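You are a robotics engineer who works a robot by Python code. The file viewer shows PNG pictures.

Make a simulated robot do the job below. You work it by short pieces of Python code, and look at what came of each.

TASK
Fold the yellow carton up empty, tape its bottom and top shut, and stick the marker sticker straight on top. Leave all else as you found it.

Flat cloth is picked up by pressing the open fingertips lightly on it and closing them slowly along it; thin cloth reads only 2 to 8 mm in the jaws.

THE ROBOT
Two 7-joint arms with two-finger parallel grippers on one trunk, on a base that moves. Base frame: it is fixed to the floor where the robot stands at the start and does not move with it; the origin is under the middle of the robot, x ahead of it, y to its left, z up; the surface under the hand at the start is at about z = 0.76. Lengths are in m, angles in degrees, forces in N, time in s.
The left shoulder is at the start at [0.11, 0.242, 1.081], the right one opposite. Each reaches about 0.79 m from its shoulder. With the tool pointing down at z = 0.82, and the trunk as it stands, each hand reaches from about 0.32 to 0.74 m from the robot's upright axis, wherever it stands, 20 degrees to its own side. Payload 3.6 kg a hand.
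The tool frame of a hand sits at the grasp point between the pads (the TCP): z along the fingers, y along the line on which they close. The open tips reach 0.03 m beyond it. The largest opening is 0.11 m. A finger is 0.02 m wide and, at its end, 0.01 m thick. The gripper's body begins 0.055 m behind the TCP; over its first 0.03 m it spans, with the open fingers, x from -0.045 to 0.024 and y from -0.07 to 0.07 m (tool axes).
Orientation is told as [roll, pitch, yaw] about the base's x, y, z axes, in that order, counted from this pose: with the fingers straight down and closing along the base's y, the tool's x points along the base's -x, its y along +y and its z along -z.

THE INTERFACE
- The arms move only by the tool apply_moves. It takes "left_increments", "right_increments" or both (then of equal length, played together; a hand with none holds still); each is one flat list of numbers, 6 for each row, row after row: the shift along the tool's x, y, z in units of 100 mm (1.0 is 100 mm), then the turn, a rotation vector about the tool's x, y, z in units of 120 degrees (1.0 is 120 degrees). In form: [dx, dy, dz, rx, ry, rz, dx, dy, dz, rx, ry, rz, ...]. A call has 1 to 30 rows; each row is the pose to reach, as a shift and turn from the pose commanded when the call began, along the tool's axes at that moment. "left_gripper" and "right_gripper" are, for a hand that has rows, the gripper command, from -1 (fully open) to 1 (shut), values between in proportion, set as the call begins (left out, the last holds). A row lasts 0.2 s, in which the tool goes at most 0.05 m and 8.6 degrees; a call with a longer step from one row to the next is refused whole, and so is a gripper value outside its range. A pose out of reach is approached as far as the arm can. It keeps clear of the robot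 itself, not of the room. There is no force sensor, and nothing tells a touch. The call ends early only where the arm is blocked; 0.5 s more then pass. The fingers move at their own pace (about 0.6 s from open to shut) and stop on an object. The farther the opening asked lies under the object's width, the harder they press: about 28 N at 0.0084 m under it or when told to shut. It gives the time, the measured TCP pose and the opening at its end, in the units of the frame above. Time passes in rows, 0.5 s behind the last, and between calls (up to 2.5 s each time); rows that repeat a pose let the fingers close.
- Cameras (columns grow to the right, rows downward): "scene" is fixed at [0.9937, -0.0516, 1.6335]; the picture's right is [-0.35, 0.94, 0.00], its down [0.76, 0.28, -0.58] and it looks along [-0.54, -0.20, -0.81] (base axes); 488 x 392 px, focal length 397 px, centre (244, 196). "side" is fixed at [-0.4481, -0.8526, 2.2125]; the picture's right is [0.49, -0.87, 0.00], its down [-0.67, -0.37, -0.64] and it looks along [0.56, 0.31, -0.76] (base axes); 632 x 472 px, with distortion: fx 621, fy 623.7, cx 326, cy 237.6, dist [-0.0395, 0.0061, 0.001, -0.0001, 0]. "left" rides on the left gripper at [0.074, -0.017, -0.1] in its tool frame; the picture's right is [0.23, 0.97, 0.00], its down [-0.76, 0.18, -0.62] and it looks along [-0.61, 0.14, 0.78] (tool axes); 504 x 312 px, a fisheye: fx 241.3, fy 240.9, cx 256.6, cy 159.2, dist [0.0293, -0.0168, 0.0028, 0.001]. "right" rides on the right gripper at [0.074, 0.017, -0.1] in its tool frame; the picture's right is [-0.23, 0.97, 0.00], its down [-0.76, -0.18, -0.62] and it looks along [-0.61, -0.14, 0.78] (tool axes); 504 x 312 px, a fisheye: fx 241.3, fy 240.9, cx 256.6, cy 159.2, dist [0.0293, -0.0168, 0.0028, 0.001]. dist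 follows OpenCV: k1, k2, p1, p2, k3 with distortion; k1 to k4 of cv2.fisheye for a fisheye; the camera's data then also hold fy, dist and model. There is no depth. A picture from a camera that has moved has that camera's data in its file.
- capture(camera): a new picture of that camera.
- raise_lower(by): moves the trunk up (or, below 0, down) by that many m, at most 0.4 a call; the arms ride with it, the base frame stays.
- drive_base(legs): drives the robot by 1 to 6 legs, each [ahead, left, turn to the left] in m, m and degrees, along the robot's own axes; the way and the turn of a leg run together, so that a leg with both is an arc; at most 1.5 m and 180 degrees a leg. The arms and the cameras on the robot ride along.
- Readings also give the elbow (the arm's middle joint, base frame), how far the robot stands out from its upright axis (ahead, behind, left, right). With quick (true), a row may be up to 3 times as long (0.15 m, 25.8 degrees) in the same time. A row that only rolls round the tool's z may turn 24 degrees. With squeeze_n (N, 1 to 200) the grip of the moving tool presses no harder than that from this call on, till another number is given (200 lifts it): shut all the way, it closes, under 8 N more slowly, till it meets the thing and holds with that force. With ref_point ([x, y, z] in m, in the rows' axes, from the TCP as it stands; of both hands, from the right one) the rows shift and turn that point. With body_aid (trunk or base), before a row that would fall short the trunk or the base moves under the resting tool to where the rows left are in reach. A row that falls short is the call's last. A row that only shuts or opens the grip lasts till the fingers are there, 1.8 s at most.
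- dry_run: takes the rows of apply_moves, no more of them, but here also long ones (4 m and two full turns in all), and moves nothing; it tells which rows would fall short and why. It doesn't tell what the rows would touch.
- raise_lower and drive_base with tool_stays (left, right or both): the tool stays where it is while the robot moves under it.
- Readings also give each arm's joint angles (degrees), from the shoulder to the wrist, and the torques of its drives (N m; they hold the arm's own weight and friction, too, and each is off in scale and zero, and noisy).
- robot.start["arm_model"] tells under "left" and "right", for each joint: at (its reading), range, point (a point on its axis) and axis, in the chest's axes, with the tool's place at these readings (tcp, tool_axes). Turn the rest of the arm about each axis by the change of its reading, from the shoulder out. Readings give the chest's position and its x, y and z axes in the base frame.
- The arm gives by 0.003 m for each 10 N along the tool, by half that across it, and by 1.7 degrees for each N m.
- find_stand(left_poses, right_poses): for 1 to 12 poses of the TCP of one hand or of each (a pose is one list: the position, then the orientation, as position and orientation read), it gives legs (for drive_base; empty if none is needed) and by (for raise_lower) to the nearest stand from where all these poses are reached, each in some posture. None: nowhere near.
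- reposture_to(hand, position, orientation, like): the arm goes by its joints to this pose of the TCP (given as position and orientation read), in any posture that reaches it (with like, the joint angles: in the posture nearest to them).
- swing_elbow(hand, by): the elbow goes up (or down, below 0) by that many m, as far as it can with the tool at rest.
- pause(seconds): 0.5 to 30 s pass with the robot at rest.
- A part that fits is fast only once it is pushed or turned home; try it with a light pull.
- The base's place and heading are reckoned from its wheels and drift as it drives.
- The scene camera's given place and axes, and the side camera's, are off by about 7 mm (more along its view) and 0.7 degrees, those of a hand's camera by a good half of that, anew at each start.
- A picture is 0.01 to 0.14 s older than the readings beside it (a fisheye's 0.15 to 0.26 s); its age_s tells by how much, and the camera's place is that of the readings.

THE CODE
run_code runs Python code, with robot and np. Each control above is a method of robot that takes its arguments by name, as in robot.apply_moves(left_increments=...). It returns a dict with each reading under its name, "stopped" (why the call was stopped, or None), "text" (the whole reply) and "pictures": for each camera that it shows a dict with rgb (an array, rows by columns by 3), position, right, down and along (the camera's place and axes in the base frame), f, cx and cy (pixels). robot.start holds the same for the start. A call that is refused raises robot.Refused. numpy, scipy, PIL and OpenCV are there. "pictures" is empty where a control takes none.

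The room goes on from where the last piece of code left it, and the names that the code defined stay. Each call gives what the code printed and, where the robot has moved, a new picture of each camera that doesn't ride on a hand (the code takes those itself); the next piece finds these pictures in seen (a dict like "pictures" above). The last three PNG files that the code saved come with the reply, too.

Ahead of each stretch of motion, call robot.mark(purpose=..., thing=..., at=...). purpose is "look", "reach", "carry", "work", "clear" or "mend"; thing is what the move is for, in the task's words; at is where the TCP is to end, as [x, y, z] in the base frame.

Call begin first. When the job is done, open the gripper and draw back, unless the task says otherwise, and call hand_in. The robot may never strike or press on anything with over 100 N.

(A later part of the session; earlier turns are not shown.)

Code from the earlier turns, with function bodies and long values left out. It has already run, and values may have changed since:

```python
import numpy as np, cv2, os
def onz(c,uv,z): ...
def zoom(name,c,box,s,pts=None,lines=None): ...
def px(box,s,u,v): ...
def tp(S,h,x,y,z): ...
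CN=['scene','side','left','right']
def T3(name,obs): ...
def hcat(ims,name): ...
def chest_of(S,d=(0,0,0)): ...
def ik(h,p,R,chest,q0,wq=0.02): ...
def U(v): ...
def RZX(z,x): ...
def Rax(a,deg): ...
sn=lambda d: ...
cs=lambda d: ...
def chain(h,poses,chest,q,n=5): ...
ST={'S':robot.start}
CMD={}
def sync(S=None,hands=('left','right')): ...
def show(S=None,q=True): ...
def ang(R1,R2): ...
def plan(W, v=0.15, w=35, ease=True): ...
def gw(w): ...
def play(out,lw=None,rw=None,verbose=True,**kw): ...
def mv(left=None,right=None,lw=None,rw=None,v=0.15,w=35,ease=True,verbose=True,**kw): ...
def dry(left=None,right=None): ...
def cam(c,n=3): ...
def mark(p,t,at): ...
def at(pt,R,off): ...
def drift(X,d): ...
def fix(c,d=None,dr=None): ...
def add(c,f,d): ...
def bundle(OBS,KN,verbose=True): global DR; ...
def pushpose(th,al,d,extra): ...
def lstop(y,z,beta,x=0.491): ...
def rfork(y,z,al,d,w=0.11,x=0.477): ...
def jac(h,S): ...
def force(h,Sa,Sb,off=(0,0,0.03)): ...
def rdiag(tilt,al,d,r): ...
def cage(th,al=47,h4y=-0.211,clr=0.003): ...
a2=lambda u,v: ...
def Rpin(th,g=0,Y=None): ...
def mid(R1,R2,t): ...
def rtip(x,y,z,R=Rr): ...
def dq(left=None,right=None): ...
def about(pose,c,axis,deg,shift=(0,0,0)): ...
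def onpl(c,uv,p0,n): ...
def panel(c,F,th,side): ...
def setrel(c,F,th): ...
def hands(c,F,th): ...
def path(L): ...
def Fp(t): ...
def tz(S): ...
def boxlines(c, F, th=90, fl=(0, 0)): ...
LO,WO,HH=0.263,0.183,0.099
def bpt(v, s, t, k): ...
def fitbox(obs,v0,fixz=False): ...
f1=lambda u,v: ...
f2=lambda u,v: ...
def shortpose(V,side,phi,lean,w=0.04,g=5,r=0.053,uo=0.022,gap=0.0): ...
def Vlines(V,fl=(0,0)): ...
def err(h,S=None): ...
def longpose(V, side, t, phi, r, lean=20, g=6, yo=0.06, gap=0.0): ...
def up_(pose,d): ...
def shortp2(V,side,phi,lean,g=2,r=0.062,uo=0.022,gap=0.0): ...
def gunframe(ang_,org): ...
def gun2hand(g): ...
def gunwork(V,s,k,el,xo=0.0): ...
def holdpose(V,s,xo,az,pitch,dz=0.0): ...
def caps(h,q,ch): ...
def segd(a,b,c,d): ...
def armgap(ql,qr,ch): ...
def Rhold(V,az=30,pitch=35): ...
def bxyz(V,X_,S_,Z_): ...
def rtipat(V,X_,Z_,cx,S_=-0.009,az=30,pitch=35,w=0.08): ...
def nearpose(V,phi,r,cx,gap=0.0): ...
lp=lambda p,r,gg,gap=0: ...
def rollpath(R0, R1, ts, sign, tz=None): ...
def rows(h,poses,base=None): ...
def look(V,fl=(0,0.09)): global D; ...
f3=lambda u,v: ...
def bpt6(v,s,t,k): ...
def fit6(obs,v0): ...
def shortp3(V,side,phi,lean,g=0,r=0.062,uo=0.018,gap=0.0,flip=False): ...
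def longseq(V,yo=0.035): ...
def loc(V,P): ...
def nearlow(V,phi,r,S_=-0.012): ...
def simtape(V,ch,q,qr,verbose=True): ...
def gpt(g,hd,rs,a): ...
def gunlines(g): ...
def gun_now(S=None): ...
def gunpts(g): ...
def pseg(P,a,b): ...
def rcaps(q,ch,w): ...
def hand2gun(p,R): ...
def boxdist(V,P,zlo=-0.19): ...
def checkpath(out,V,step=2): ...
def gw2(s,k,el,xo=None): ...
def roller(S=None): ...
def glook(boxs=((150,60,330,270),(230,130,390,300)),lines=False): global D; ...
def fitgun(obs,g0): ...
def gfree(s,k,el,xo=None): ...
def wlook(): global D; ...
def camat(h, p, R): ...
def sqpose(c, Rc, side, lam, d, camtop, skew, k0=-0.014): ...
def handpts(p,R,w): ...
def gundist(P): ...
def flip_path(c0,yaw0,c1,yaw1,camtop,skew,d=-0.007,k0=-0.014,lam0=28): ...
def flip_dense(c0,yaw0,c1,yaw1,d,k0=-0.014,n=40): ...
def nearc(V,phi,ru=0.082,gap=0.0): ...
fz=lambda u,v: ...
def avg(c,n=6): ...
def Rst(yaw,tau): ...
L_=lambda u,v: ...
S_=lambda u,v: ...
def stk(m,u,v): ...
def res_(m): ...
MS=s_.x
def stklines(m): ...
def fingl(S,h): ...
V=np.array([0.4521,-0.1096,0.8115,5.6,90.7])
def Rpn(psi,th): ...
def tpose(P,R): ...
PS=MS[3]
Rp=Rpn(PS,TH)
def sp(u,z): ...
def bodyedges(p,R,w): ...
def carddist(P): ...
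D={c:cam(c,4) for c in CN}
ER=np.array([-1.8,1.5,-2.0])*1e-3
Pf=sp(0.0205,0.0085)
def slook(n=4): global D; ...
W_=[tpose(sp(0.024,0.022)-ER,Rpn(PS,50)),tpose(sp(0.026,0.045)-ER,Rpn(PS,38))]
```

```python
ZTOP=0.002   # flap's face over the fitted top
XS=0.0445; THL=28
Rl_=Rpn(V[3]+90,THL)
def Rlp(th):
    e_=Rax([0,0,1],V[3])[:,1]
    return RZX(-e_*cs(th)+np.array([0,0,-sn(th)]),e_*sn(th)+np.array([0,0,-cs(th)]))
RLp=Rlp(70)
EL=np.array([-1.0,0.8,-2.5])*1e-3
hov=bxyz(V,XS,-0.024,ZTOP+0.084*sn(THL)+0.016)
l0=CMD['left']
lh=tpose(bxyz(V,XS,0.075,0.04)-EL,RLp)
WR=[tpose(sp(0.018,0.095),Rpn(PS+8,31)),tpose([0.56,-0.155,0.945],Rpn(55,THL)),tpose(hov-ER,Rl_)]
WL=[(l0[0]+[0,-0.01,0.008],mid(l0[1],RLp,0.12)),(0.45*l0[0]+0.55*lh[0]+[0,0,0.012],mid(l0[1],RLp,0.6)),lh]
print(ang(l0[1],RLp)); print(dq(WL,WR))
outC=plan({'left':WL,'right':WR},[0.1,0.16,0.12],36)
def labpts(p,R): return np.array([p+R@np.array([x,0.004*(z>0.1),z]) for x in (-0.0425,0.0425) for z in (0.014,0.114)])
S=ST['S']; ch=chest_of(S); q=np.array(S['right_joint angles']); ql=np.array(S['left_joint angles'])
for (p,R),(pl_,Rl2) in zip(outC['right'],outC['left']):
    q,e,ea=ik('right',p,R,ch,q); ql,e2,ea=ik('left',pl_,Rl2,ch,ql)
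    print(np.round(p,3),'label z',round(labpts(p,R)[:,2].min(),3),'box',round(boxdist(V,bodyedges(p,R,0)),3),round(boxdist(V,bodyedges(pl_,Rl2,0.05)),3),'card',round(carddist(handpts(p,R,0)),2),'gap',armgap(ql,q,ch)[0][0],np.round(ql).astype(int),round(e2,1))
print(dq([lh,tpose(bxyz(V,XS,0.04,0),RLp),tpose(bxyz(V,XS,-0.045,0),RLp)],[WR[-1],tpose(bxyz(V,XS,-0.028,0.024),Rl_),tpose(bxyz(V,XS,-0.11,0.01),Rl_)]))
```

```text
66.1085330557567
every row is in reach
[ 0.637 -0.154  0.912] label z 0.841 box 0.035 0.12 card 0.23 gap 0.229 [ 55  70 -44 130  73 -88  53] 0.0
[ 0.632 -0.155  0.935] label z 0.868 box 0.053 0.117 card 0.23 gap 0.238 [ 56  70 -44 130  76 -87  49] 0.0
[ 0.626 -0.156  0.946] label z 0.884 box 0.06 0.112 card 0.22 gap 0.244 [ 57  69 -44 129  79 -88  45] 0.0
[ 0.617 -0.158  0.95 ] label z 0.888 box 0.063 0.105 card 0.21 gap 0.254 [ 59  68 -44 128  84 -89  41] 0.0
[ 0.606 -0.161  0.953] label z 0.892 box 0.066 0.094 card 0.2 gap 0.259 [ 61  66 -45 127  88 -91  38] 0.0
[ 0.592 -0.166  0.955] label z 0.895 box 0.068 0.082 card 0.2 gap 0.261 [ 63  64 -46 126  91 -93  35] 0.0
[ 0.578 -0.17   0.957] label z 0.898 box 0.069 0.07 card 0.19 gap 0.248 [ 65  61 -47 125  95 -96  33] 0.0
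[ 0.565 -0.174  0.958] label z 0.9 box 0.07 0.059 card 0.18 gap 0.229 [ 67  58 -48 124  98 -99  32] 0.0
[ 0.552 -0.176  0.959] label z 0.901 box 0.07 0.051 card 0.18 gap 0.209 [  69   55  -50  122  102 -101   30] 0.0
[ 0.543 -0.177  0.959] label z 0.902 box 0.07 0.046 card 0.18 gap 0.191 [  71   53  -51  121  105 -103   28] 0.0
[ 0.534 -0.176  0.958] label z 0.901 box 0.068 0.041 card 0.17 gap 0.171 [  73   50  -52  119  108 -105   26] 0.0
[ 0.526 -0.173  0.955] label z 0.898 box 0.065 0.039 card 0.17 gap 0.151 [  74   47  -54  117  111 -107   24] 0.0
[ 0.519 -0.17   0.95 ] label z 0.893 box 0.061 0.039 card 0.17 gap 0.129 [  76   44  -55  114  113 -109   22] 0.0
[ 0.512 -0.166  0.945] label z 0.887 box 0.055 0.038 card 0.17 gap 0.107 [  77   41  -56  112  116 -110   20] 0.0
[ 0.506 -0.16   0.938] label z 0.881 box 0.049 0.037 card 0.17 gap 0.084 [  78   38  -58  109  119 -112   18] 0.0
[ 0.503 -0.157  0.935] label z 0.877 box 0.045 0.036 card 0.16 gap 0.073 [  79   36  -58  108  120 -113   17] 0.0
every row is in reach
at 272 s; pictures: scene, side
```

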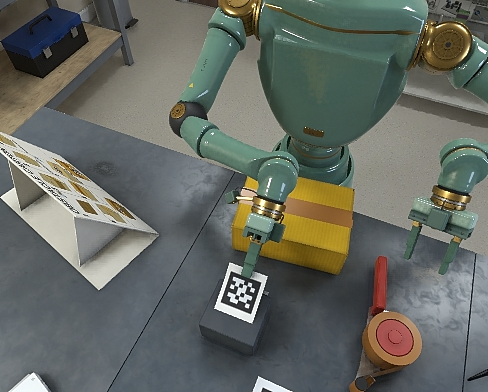

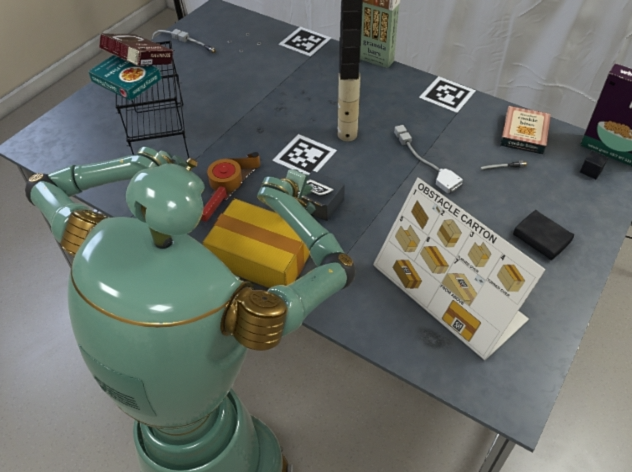

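```python
hov=bxyz(V,XS,-0.024,ZTOP+0.084*sn(THL)+0.022)
WR=[tpose(sp(0.02,0.1),Rpn(PS+6,31)),tpose([0.56,-0.155,0.95],Rpn(55,THL)),tpose(hov-ER,Rl_)]
mark('carry','marker sticker',WR[-1][0])
mv(WL,WR,lw=0.018,v=[0.1,0.16,0.12],w=36)
def plook(n=4,lines=None):
    global D
    D={c:cam(c,n) for c in CN}; S=ST['S']
    print('right tips',np.round(loc(V,tp(S,'right',0,0,0.03)),4),'left tips',np.round(loc(V,tp(S,'left',0,0,0.03)),4))
    C_=[bxyz(V,XS+a*0.0425,b*0.05,ZTOP) for a,b in ((-1,-1),(-1,1),(1,1),(1,-1))]; TL=[(C_[i],C_[(i+1)%4]) for i in range(4)]
    zoom('z1.png',fix(D['scene']),(220,160,380,290),8,None,TL+Vlines(V,(0,0)))
    hcat([zoom(None,fix(D['left']),(110,0,400,230),2.8,None,TL),zoom(None,fix(D['right']),(110,0,400,230),2.8,None,TL)],'z2.png')
    zoom('z3.png',fix(D['side']),(200,160,340,300),8,None,TL)
plook()
```

```text
t 275.4 stopped: None
  left [ 0.4882 -0.0215  0.9271] [-0.3, -19.8, -84.3] w 0.0176 err mm [-0.9 -0.3 -4.6] deg [ 0.2  0.3 -0. ]
     q [78.7, 36.3, -59.4, 107.6, 119.3, -111.9, 16.6] tau [12.85, 1.73, 6.85, 2.2, 0.06, 0.33, 0.05] elbow [0.3336, 0.272, 1.0129]
  right [ 0.5026 -0.1556  0.9385] [-62.3, -0.3, -174.5] w 0.0 err mm [-0.5  1.4 -2. ] deg [ 0.3  0.3 -0.1]
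     q [82.4, 39.0, -76.5, 97.8, 137.3, -55.7, -132.0] tau [14.2, 1.29, 7.7, 1.67, 0.42, 0.5, 0.01] elbow [0.3367, -0.5491, 1.0246]
right tips [ 0.0457 -0.0241  0.0636] left tips [0.0444 0.074  0.0379]
at 275 s; pictures: scene, side, z1.png, z2.png, z3.png
```

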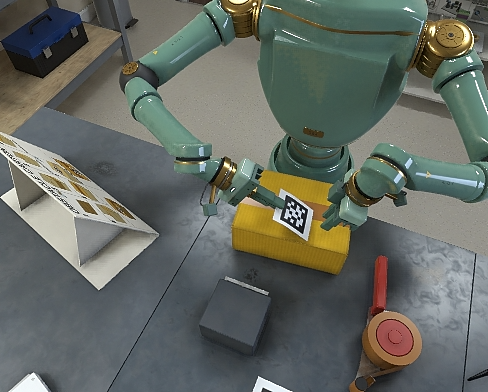

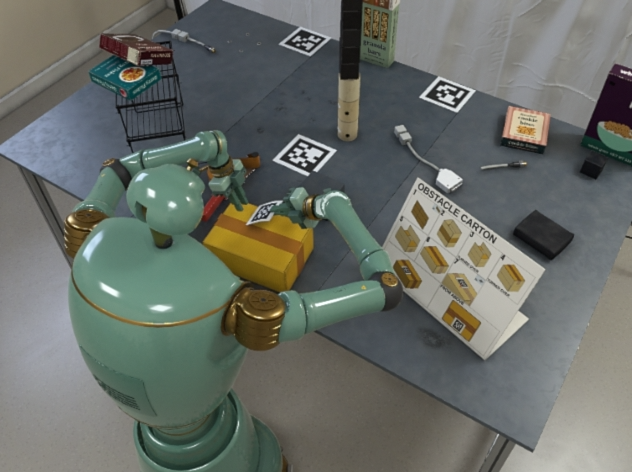

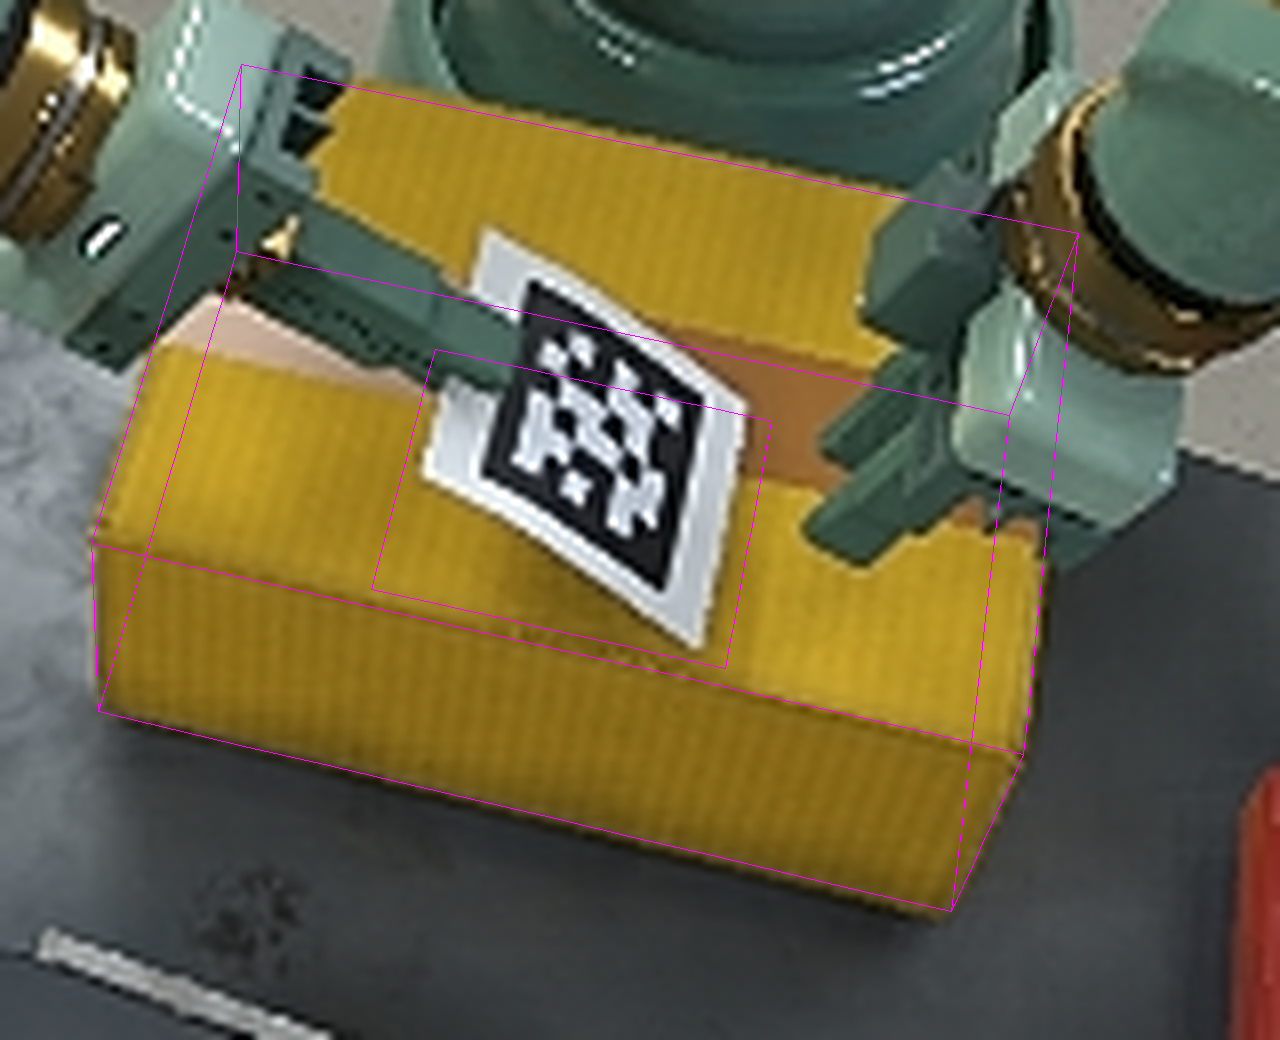

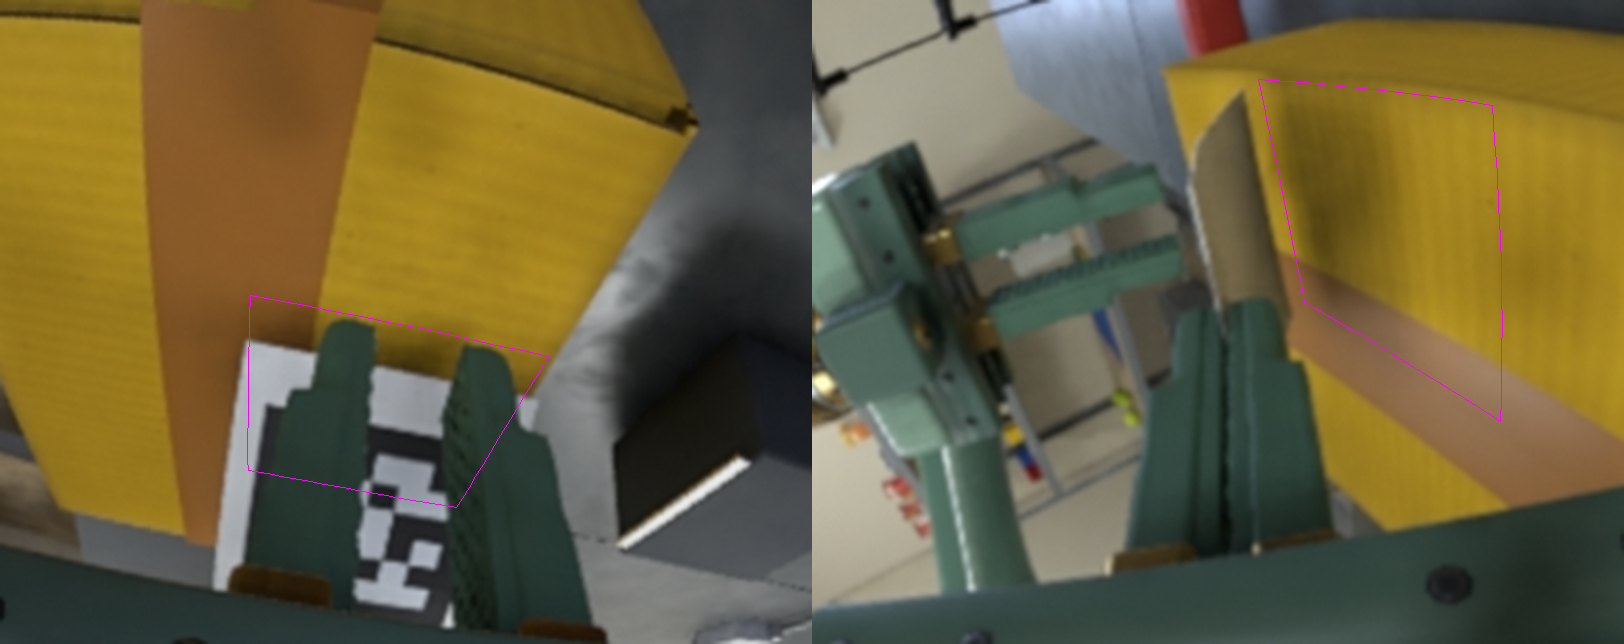

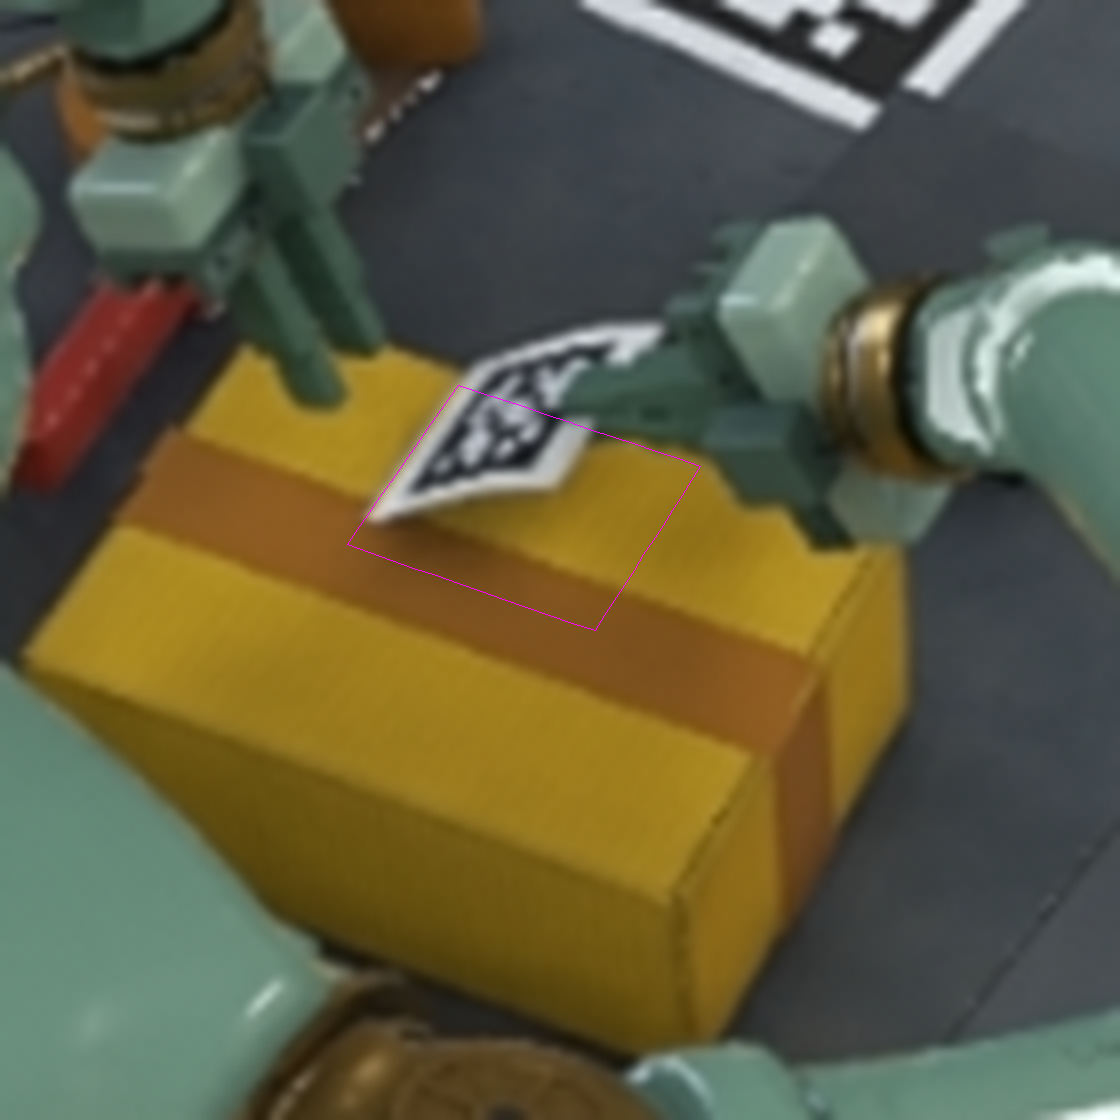

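```python
S_=lambda u,v:(D['scene'],px((220,160),8,u,v)); D_=lambda u,v:(D['side'],px((200,160),8,u,v)); L_=lambda u,v:(D['left'],px((110,0),2.8,u,v)); R_=lambda u,v:(D['right'],px((110,0),2.8,u-812,v))
li=T3('lead inner',[S_(750,407),D_(364,523),L_(247,340)]); lo=T3('lead outer',[S_(702,653),L_(540,401),R_(1243,91)])
hi=T3('held inner',[S_(486,226),D_(556,488)]); ho=T3('held outer',[S_(418,474),D_(668,323)])
for n_,P_ in (('li',li),('lo',lo),('hi',hi),('ho',ho)): print(n_,np.round(loc(V,P_),4))
# same heights, scene camera alone
zl=(li[2]+lo[2])/2; zh=(hi[2]+ho[2])/2; cS=fix(D['scene'])
Q_=[loc(V,onz(cS,S_(*uv)[1],z_)) for uv,z_ in (((750,407),zl),((702,653),zl),((486,226),zh),((418,474),zh))]
print(np.round(Q_,4))
print('lead edge skew',np.degrees(np.arctan2(Q_[1][1]-Q_[0][1],Q_[1][0]-Q_[0][0])),'held edge',np.degrees(np.arctan2(Q_[3][1]-Q_[2][1],Q_[3][0]-Q_[2][0])))
zt_=V[2]+HH/2+ZTOP
print('carton in scene',np.round([loc(V,onz(cS,S_(*uv)[1],zt_)) for uv in ((95,527),(1022,752),(168,345),(835,488),(1035,535))],4))
cL=fix(D['left'])
print('carton in left',np.round([loc(V,onz(cL,L_(*uv)[1],zt_)) for uv in ((140,22),(185,530),(375,42),(320,305),(690,135),(555,372))],4))
print('label in left',np.round([loc(V,onz(cL,L_(*uv)[1],zl)) for uv in ((247,340),(540,401))],4))
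```

```text
lead inner [ 0.4528 -0.0659  0.8735] [[0.3, -0.4], [0.0, 0.3], [1.7, 0.5]]
lead outer [ 0.535  -0.059   0.8727] [[0.0, -0.8], [0.3, -0.6], [0.2, -1.5]]
held inner [ 0.4608 -0.1479  0.9308] [[0.2, -0.0], [0.2, 0.0]]
held outer [ 0.5456 -0.1404  0.9312] [[0.2, -0.0], [0.1, 0.0]]
li [0.005  0.0435 0.0125]
lo [0.0875 0.0423 0.0117]
hi [ 0.005  -0.0389  0.0698]
ho [ 0.09   -0.0398  0.0702]
[[ 0.0058  0.0429  0.0121]
 [ 0.0897  0.0426  0.0121]
 [ 0.0054 -0.0394  0.07  ]
 [ 0.0901 -0.0403  0.07  ]]
lead edge skew -0.2166049019123819 held edge -0.5996451764965425
carton in scene [[ 0.0871 -0.1305  0.002 ]
 [ 0.0919  0.1318  0.002 ]
 [ 0.0207 -0.1268  0.002 ]
 [ 0.0203  0.0711  0.002 ]
 [ 0.0216  0.1283  0.002 ]]
carton in left [[-0.0247  0.1264  0.002 ]
 [-0.0306 -0.125   0.002 ]
 [ 0.0231  0.1293  0.002 ]
 [ 0.0213  0.0514  0.002 ]
 [ 0.0898  0.1287  0.002 ]
 [ 0.0914  0.0442  0.002 ]]
label in left [[0.0036 0.0432 0.0121]
 [0.0873 0.042  0.0121]]
at 275 s; pictures: none, as the robot has not moved
```

```python
ER=err('right')[0] if False else np.array(ST['S']['right_position'])-CMD['right'][0]
EL=np.array(ST['S']['left_position'])-CMD['left'][0]
XT=0.0425; Rl2_=Rax([0,0,1],0.4)@Rl_
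WR=[tpose(bxyz(V,XT,s_,z_)-ER,Rl2_) for s_,z_ in ((-0.0175,0.056),(-0.0245,0.040),(-0.028,0.026))]
WL=[tpose(bxyz(V,0.043,s_,z_)-EL,RLp) for s_,z_ in ((0.07,0.037),(0.055,0.032),(0.036,0.022))]
Sa=ST['S']
mark('carry','marker sticker',WR[-1][0])
mv(WL,WR,v=[0.03,0.04,0.04])
plook(); print(force('right',Sa,ST['S'],[0,0,0.03]))
```

```text
t 277.4 stopped: None
  left [ 0.4893 -0.0601  0.9128] [-0.3, -19.8, -84.2] w 0.0176 err mm [-1.9 -1.  -3. ] deg [0.2 0.3 0.1]
     q [77.5, 29.9, -60.6, 105.2, 114.7, -111.5, 19.0] tau [13.16, 1.18, 6.41, 2.2, 0.06, 0.29, 0.07] elbow [0.3468, 0.2437, 1.0017]
  right [ 0.4996 -0.1593  0.9016] [-62.3, -0.4, -174.1] w 0.0 err mm [-0.8  1.8 -1.5] deg [ 0.3  0.4 -0.1]
     q [77.0, 38.7, -75.7, 95.9, 136.1, -55.7, -136.8] tau [15.23, 0.93, 7.37, 2.11, 0.48, 0.48, 0.07] elbow [0.3304, -0.5492, 1.001]
right tips [ 0.0422 -0.0275  0.0267] left tips [0.0417 0.0355 0.0236]
[-0.6  0.6  0. ]
at 277 s; pictures: scene, side, z1.png, z2.png, z3.png
```

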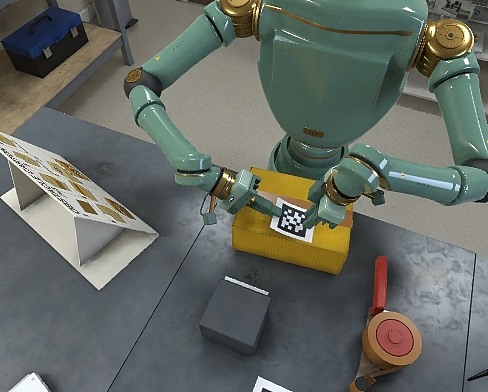

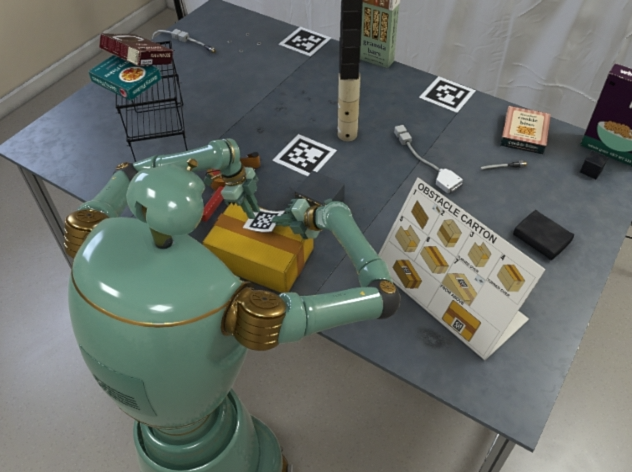

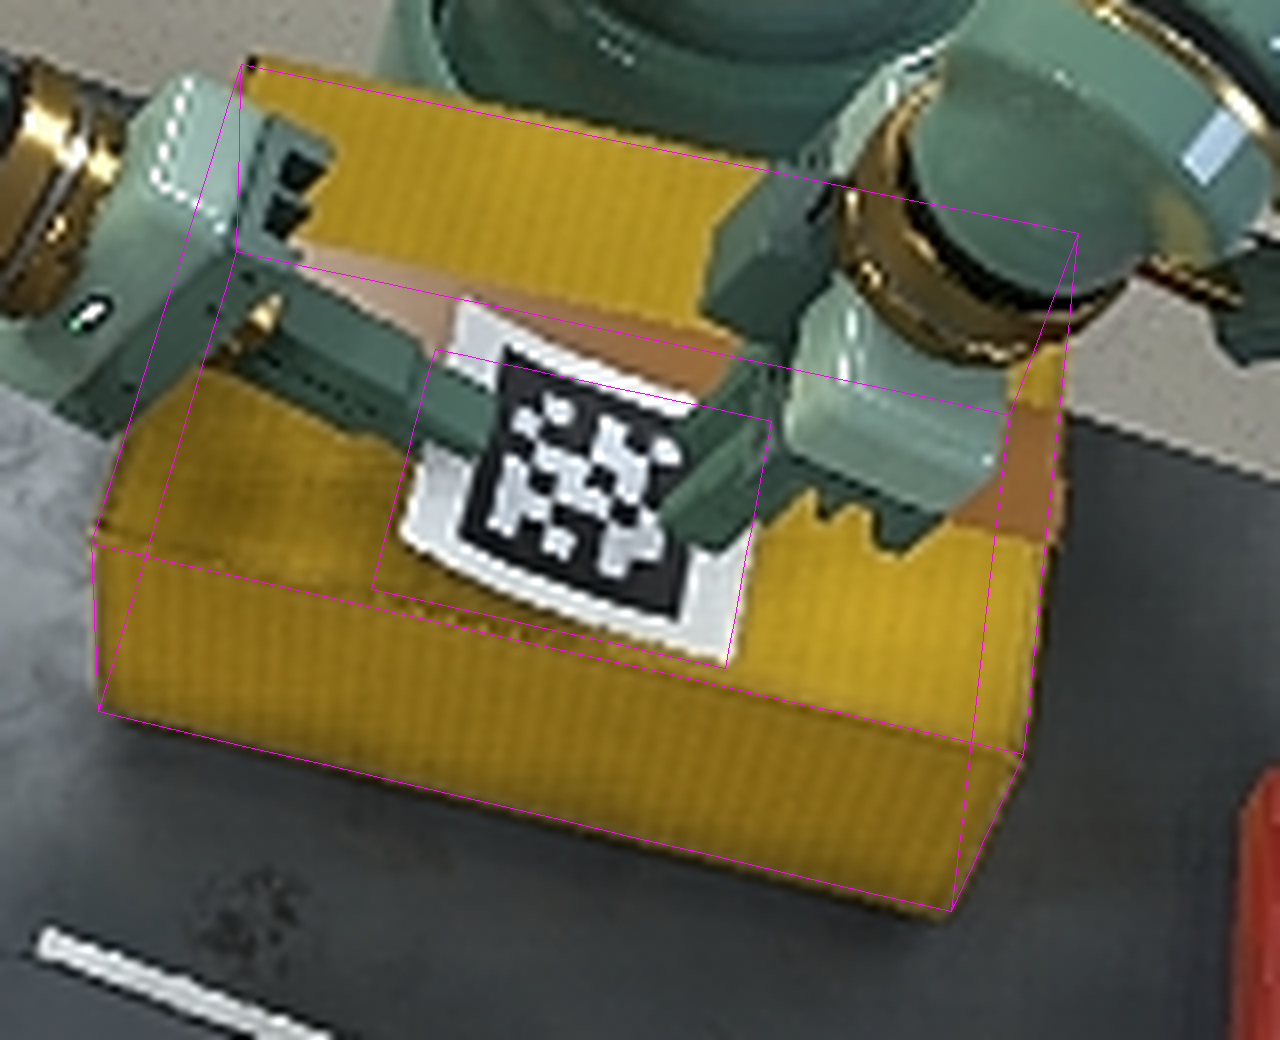

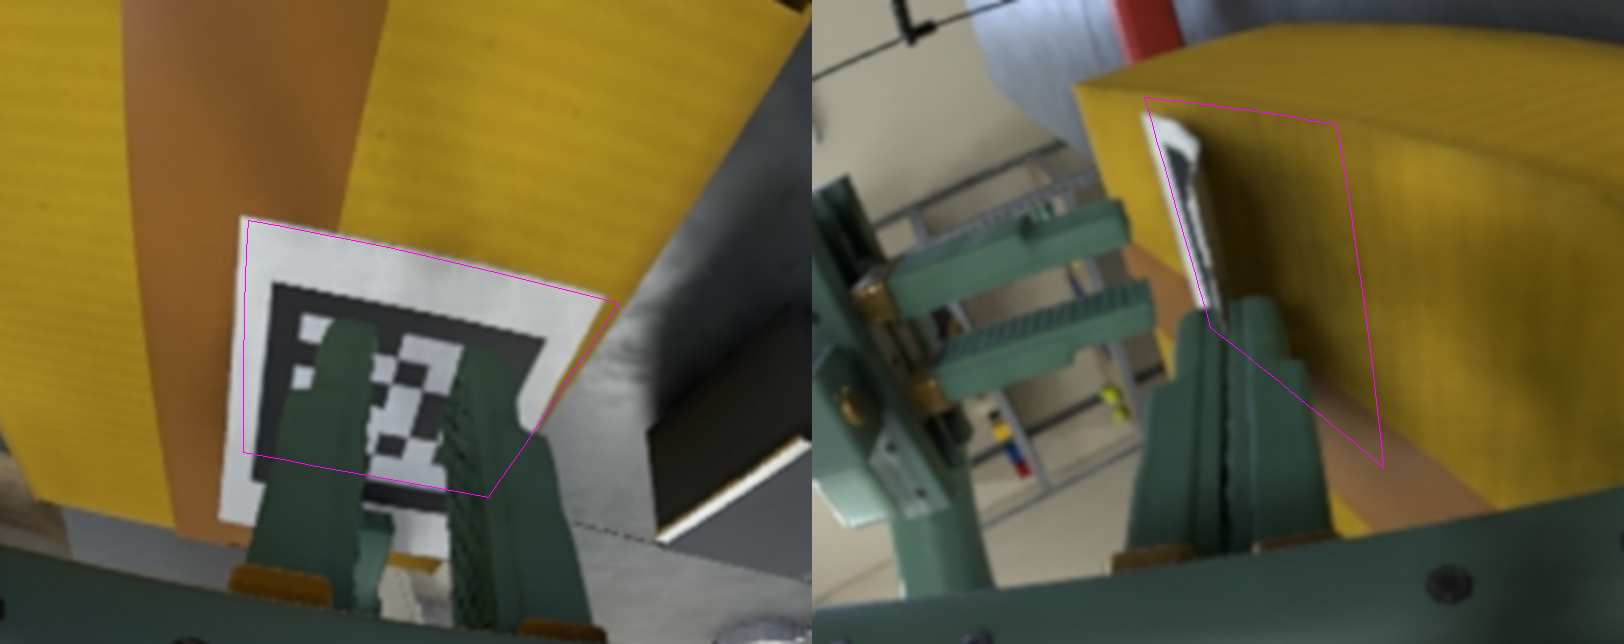

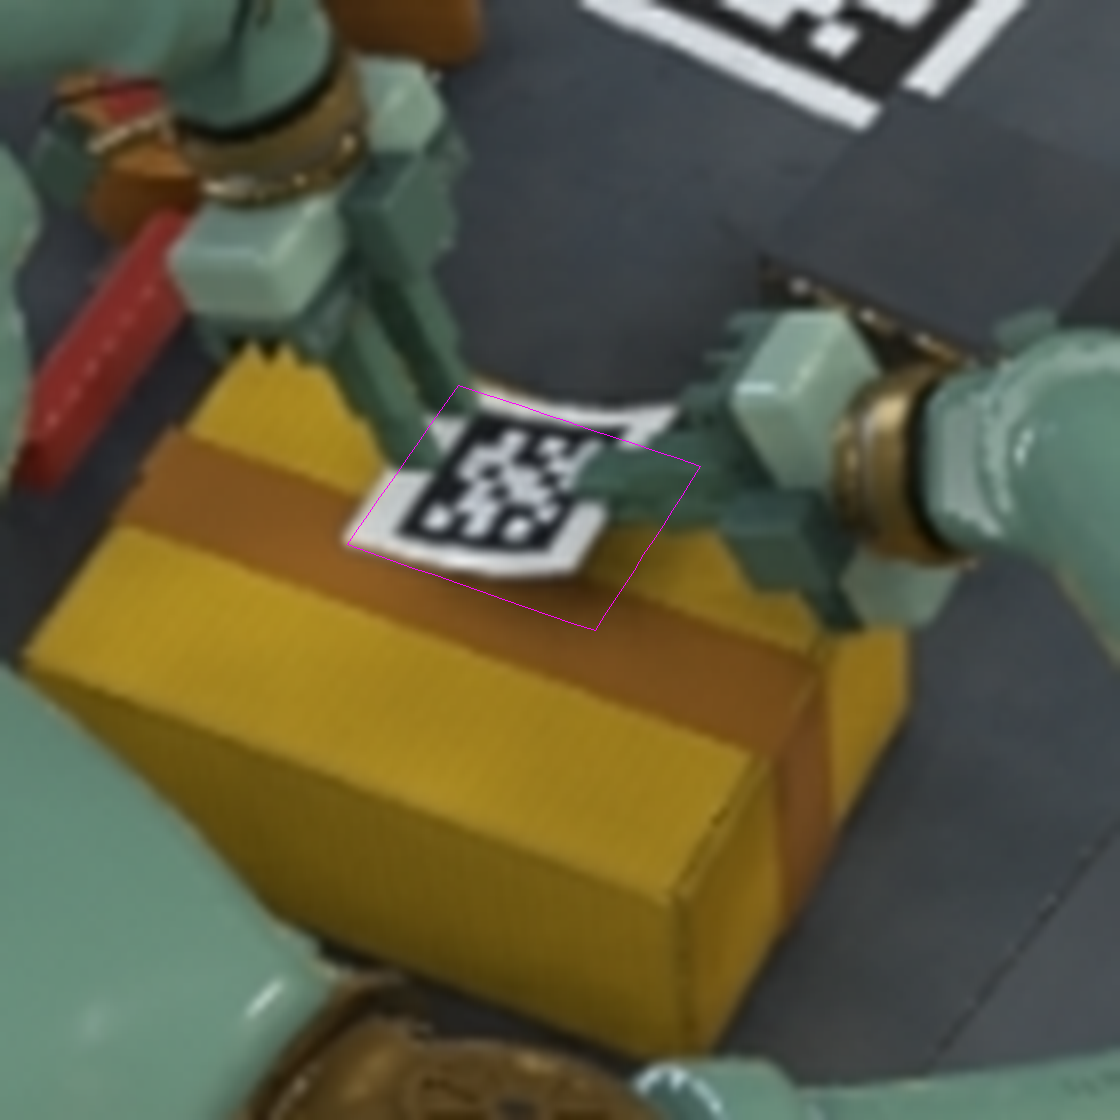

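```python
EL=np.array([-1.7,-0.8,-3.0])*1e-3
Sl0=ST['S']
WL=[tpose(bxyz(V,0.043,0.030,0.012)-EL,RLp),tpose(bxyz(V,0.043,0.029,0.003)-EL,RLp)]
mark('work','marker sticker',WL[-1][0])
mv(WL,None,v=[0.04,0.02])
plook(); print(force('left',Sl0,ST['S'],[0,0,0.03]))
```

```text
t 278.7 stopped: None
  left [ 0.4916 -0.0656  0.8966] [0.1, -19.9, -84.3] w 0.0176 err mm [-1.2 -0.1  1.4] deg [ 0.1 -0.1  0.1]
     q [75.4, 28.8, -60.8, 104.1, 111.3, -109.9, 17.3] tau [7.77, 1.55, 1.99, 1.27, 0.04, -0.11, 0.11] elbow [0.347, 0.2364, 0.9893]
  right [ 0.4994 -0.1591  0.9021] [-62.1, -0.1, -174.1] w 0.0 err mm [-1.  2. -1.] deg [ 0.1  0.1 -0.1]
     q [77.0, 38.7, -75.7, 96.0, 135.9, -55.5, -136.9] tau [14.23, 1.3, 7.49, 2.4, 0.63, 0.36, 0.07] elbow [0.3304, -0.5492, 1.001]
right tips [ 0.0421 -0.0274  0.0271] left tips [0.0437 0.0297 0.0074]
[ -0.6  -2.  -12.7]
at 279 s; pictures: scene, side, z1.png, z2.png, z3.png
```

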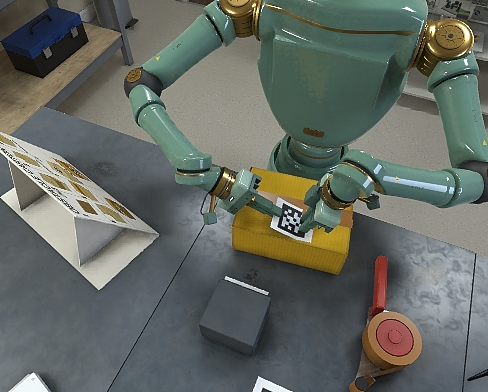

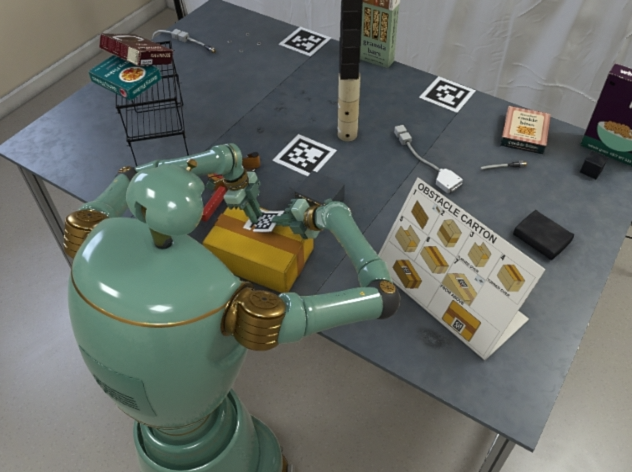

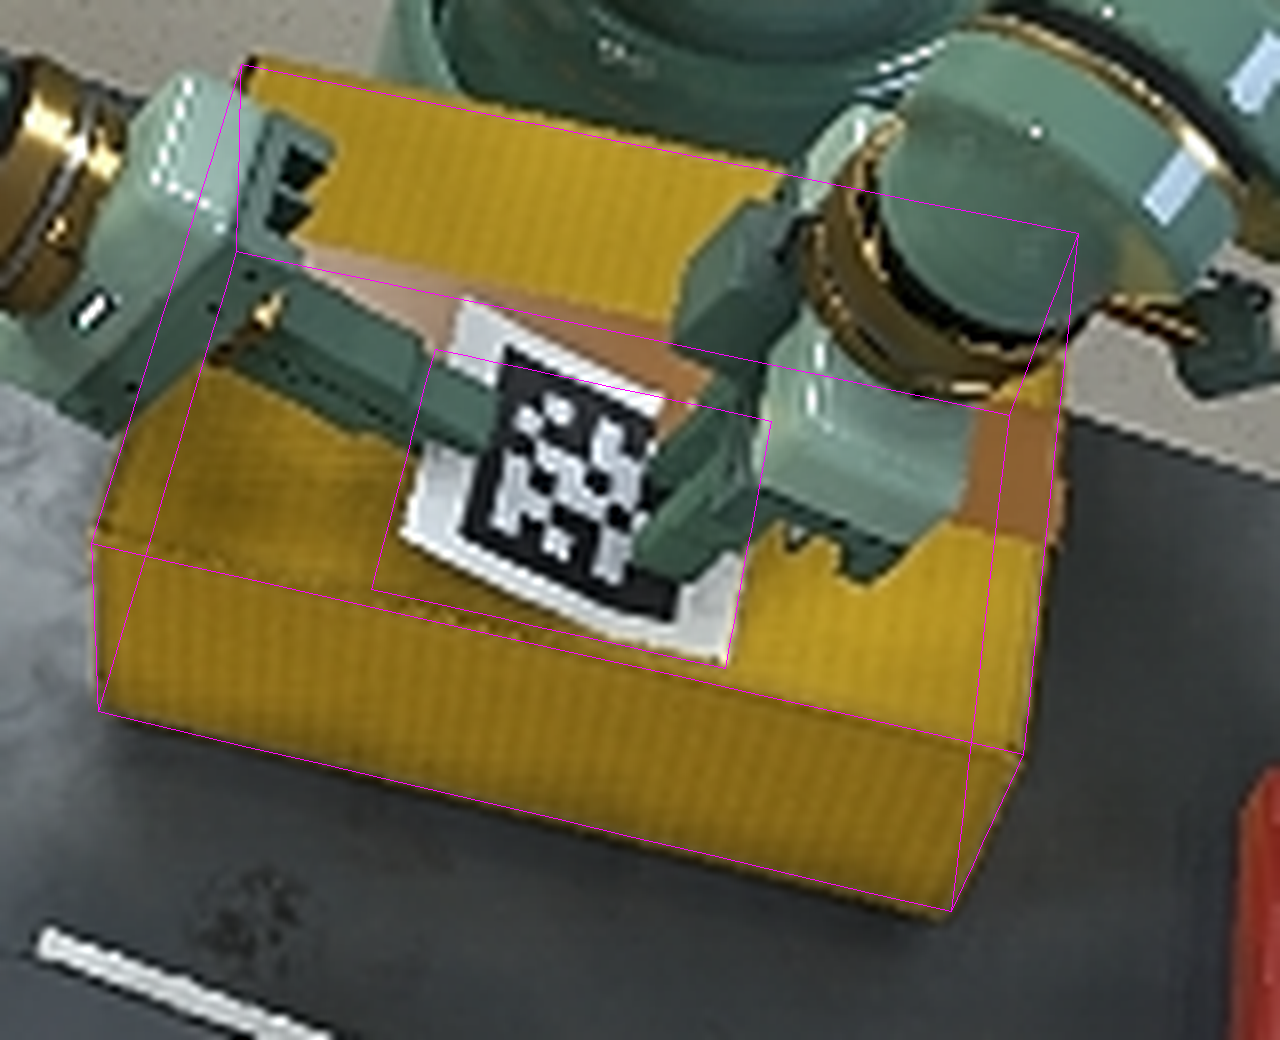

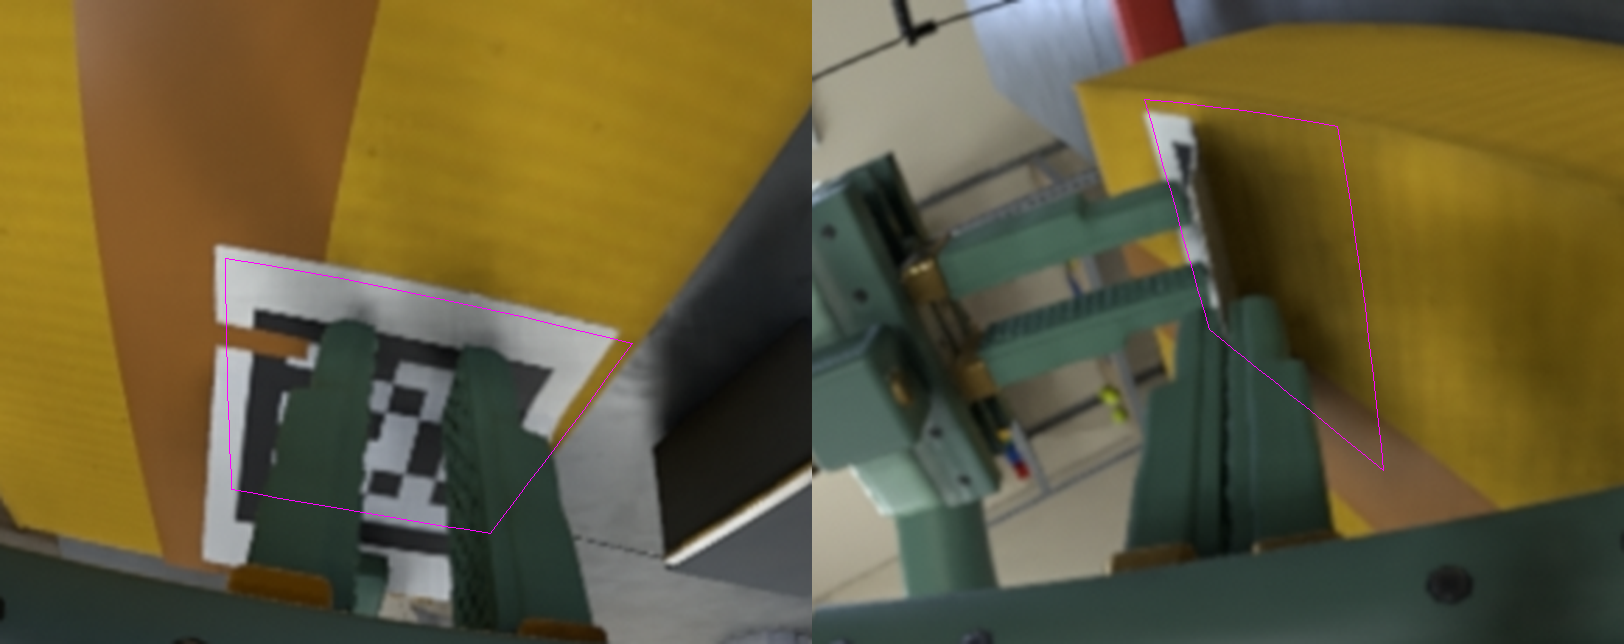

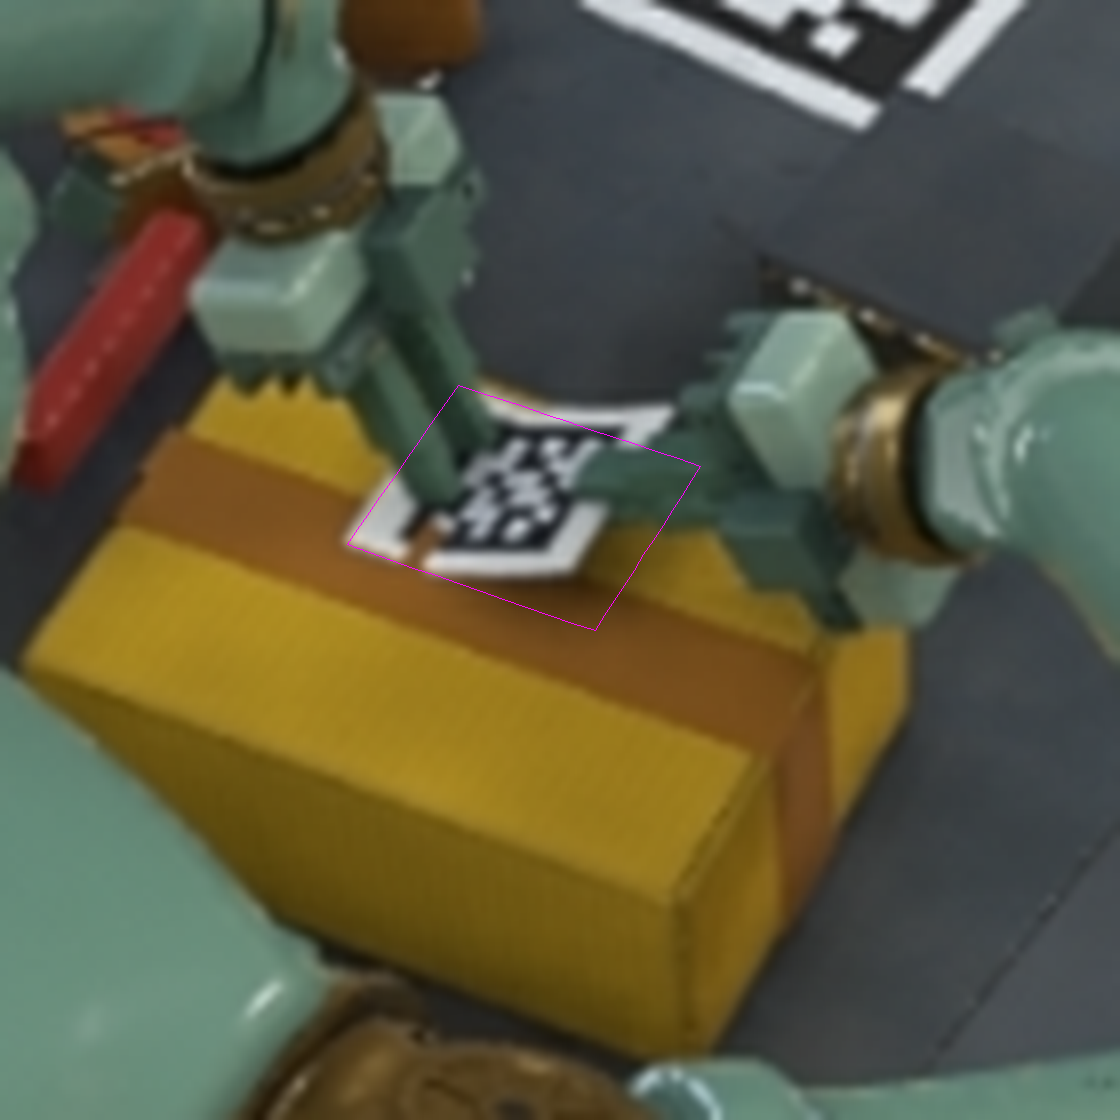

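```python
ER=np.array([-0.8,1.8,-1.5])*1e-3
WR=[tpose(bxyz(V,XT,s_,z_)-ER,Rl2_) for s_,z_ in ((-0.062,0.027),(-0.098,0.025),(-0.102,0.012))]
print(dq(None,WR))
Sr0=ST['S']
mark('clear','marker sticker',WR[-1][0])
o=plan({'right':WR},[0.06,0.1,0.03],30)
play({'right':[CMD['right']]*2+o['right']},rw=0.014,squeeze_n=200)
plook(); print(force('right',Sr0,ST['S'],[0,0,0.03]),force('left',Sl0,ST['S'],[0,0,0.03]))
```

```text
every row is in reach
t 281.3 stopped: None
  left [ 0.4915 -0.0656  0.8966] [0.3, -20.1, -84.4] w 0.0176 err mm [-1.3 -0.1  1.4] deg [-0.1 -0.3  0.1]
     q [75.3, 28.8, -60.8, 104.1, 111.1, -109.9, 17.2] tau [8.67, 1.24, 2.07, 1.54, 0.49, -0.24, 0.11] elbow [0.347, 0.2364, 0.9893]
  right [ 0.5062 -0.2333  0.8917] [-62.7, 0.1, -174.1] w 0.0122 err mm [-1.7  1.8  3.1] deg [ 0.7 -0.  -0.1]
     q [71.6, 46.4, -69.1, 93.6, 144.2, -65.4, -143.8] tau [8.84, 3.71, 2.94, 0.9, -0.86, -0.74, 0.04] elbow [0.2969, -0.5845, 0.9941]
right tips [ 0.0417 -0.1017  0.0169] left tips [0.0437 0.0296 0.0074]
[ -0.7  -0.9 -10.2] [ -3.2  -0.1 -10.5]
at 281 s; pictures: scene, side, z1.png, z2.png, z3.png
```

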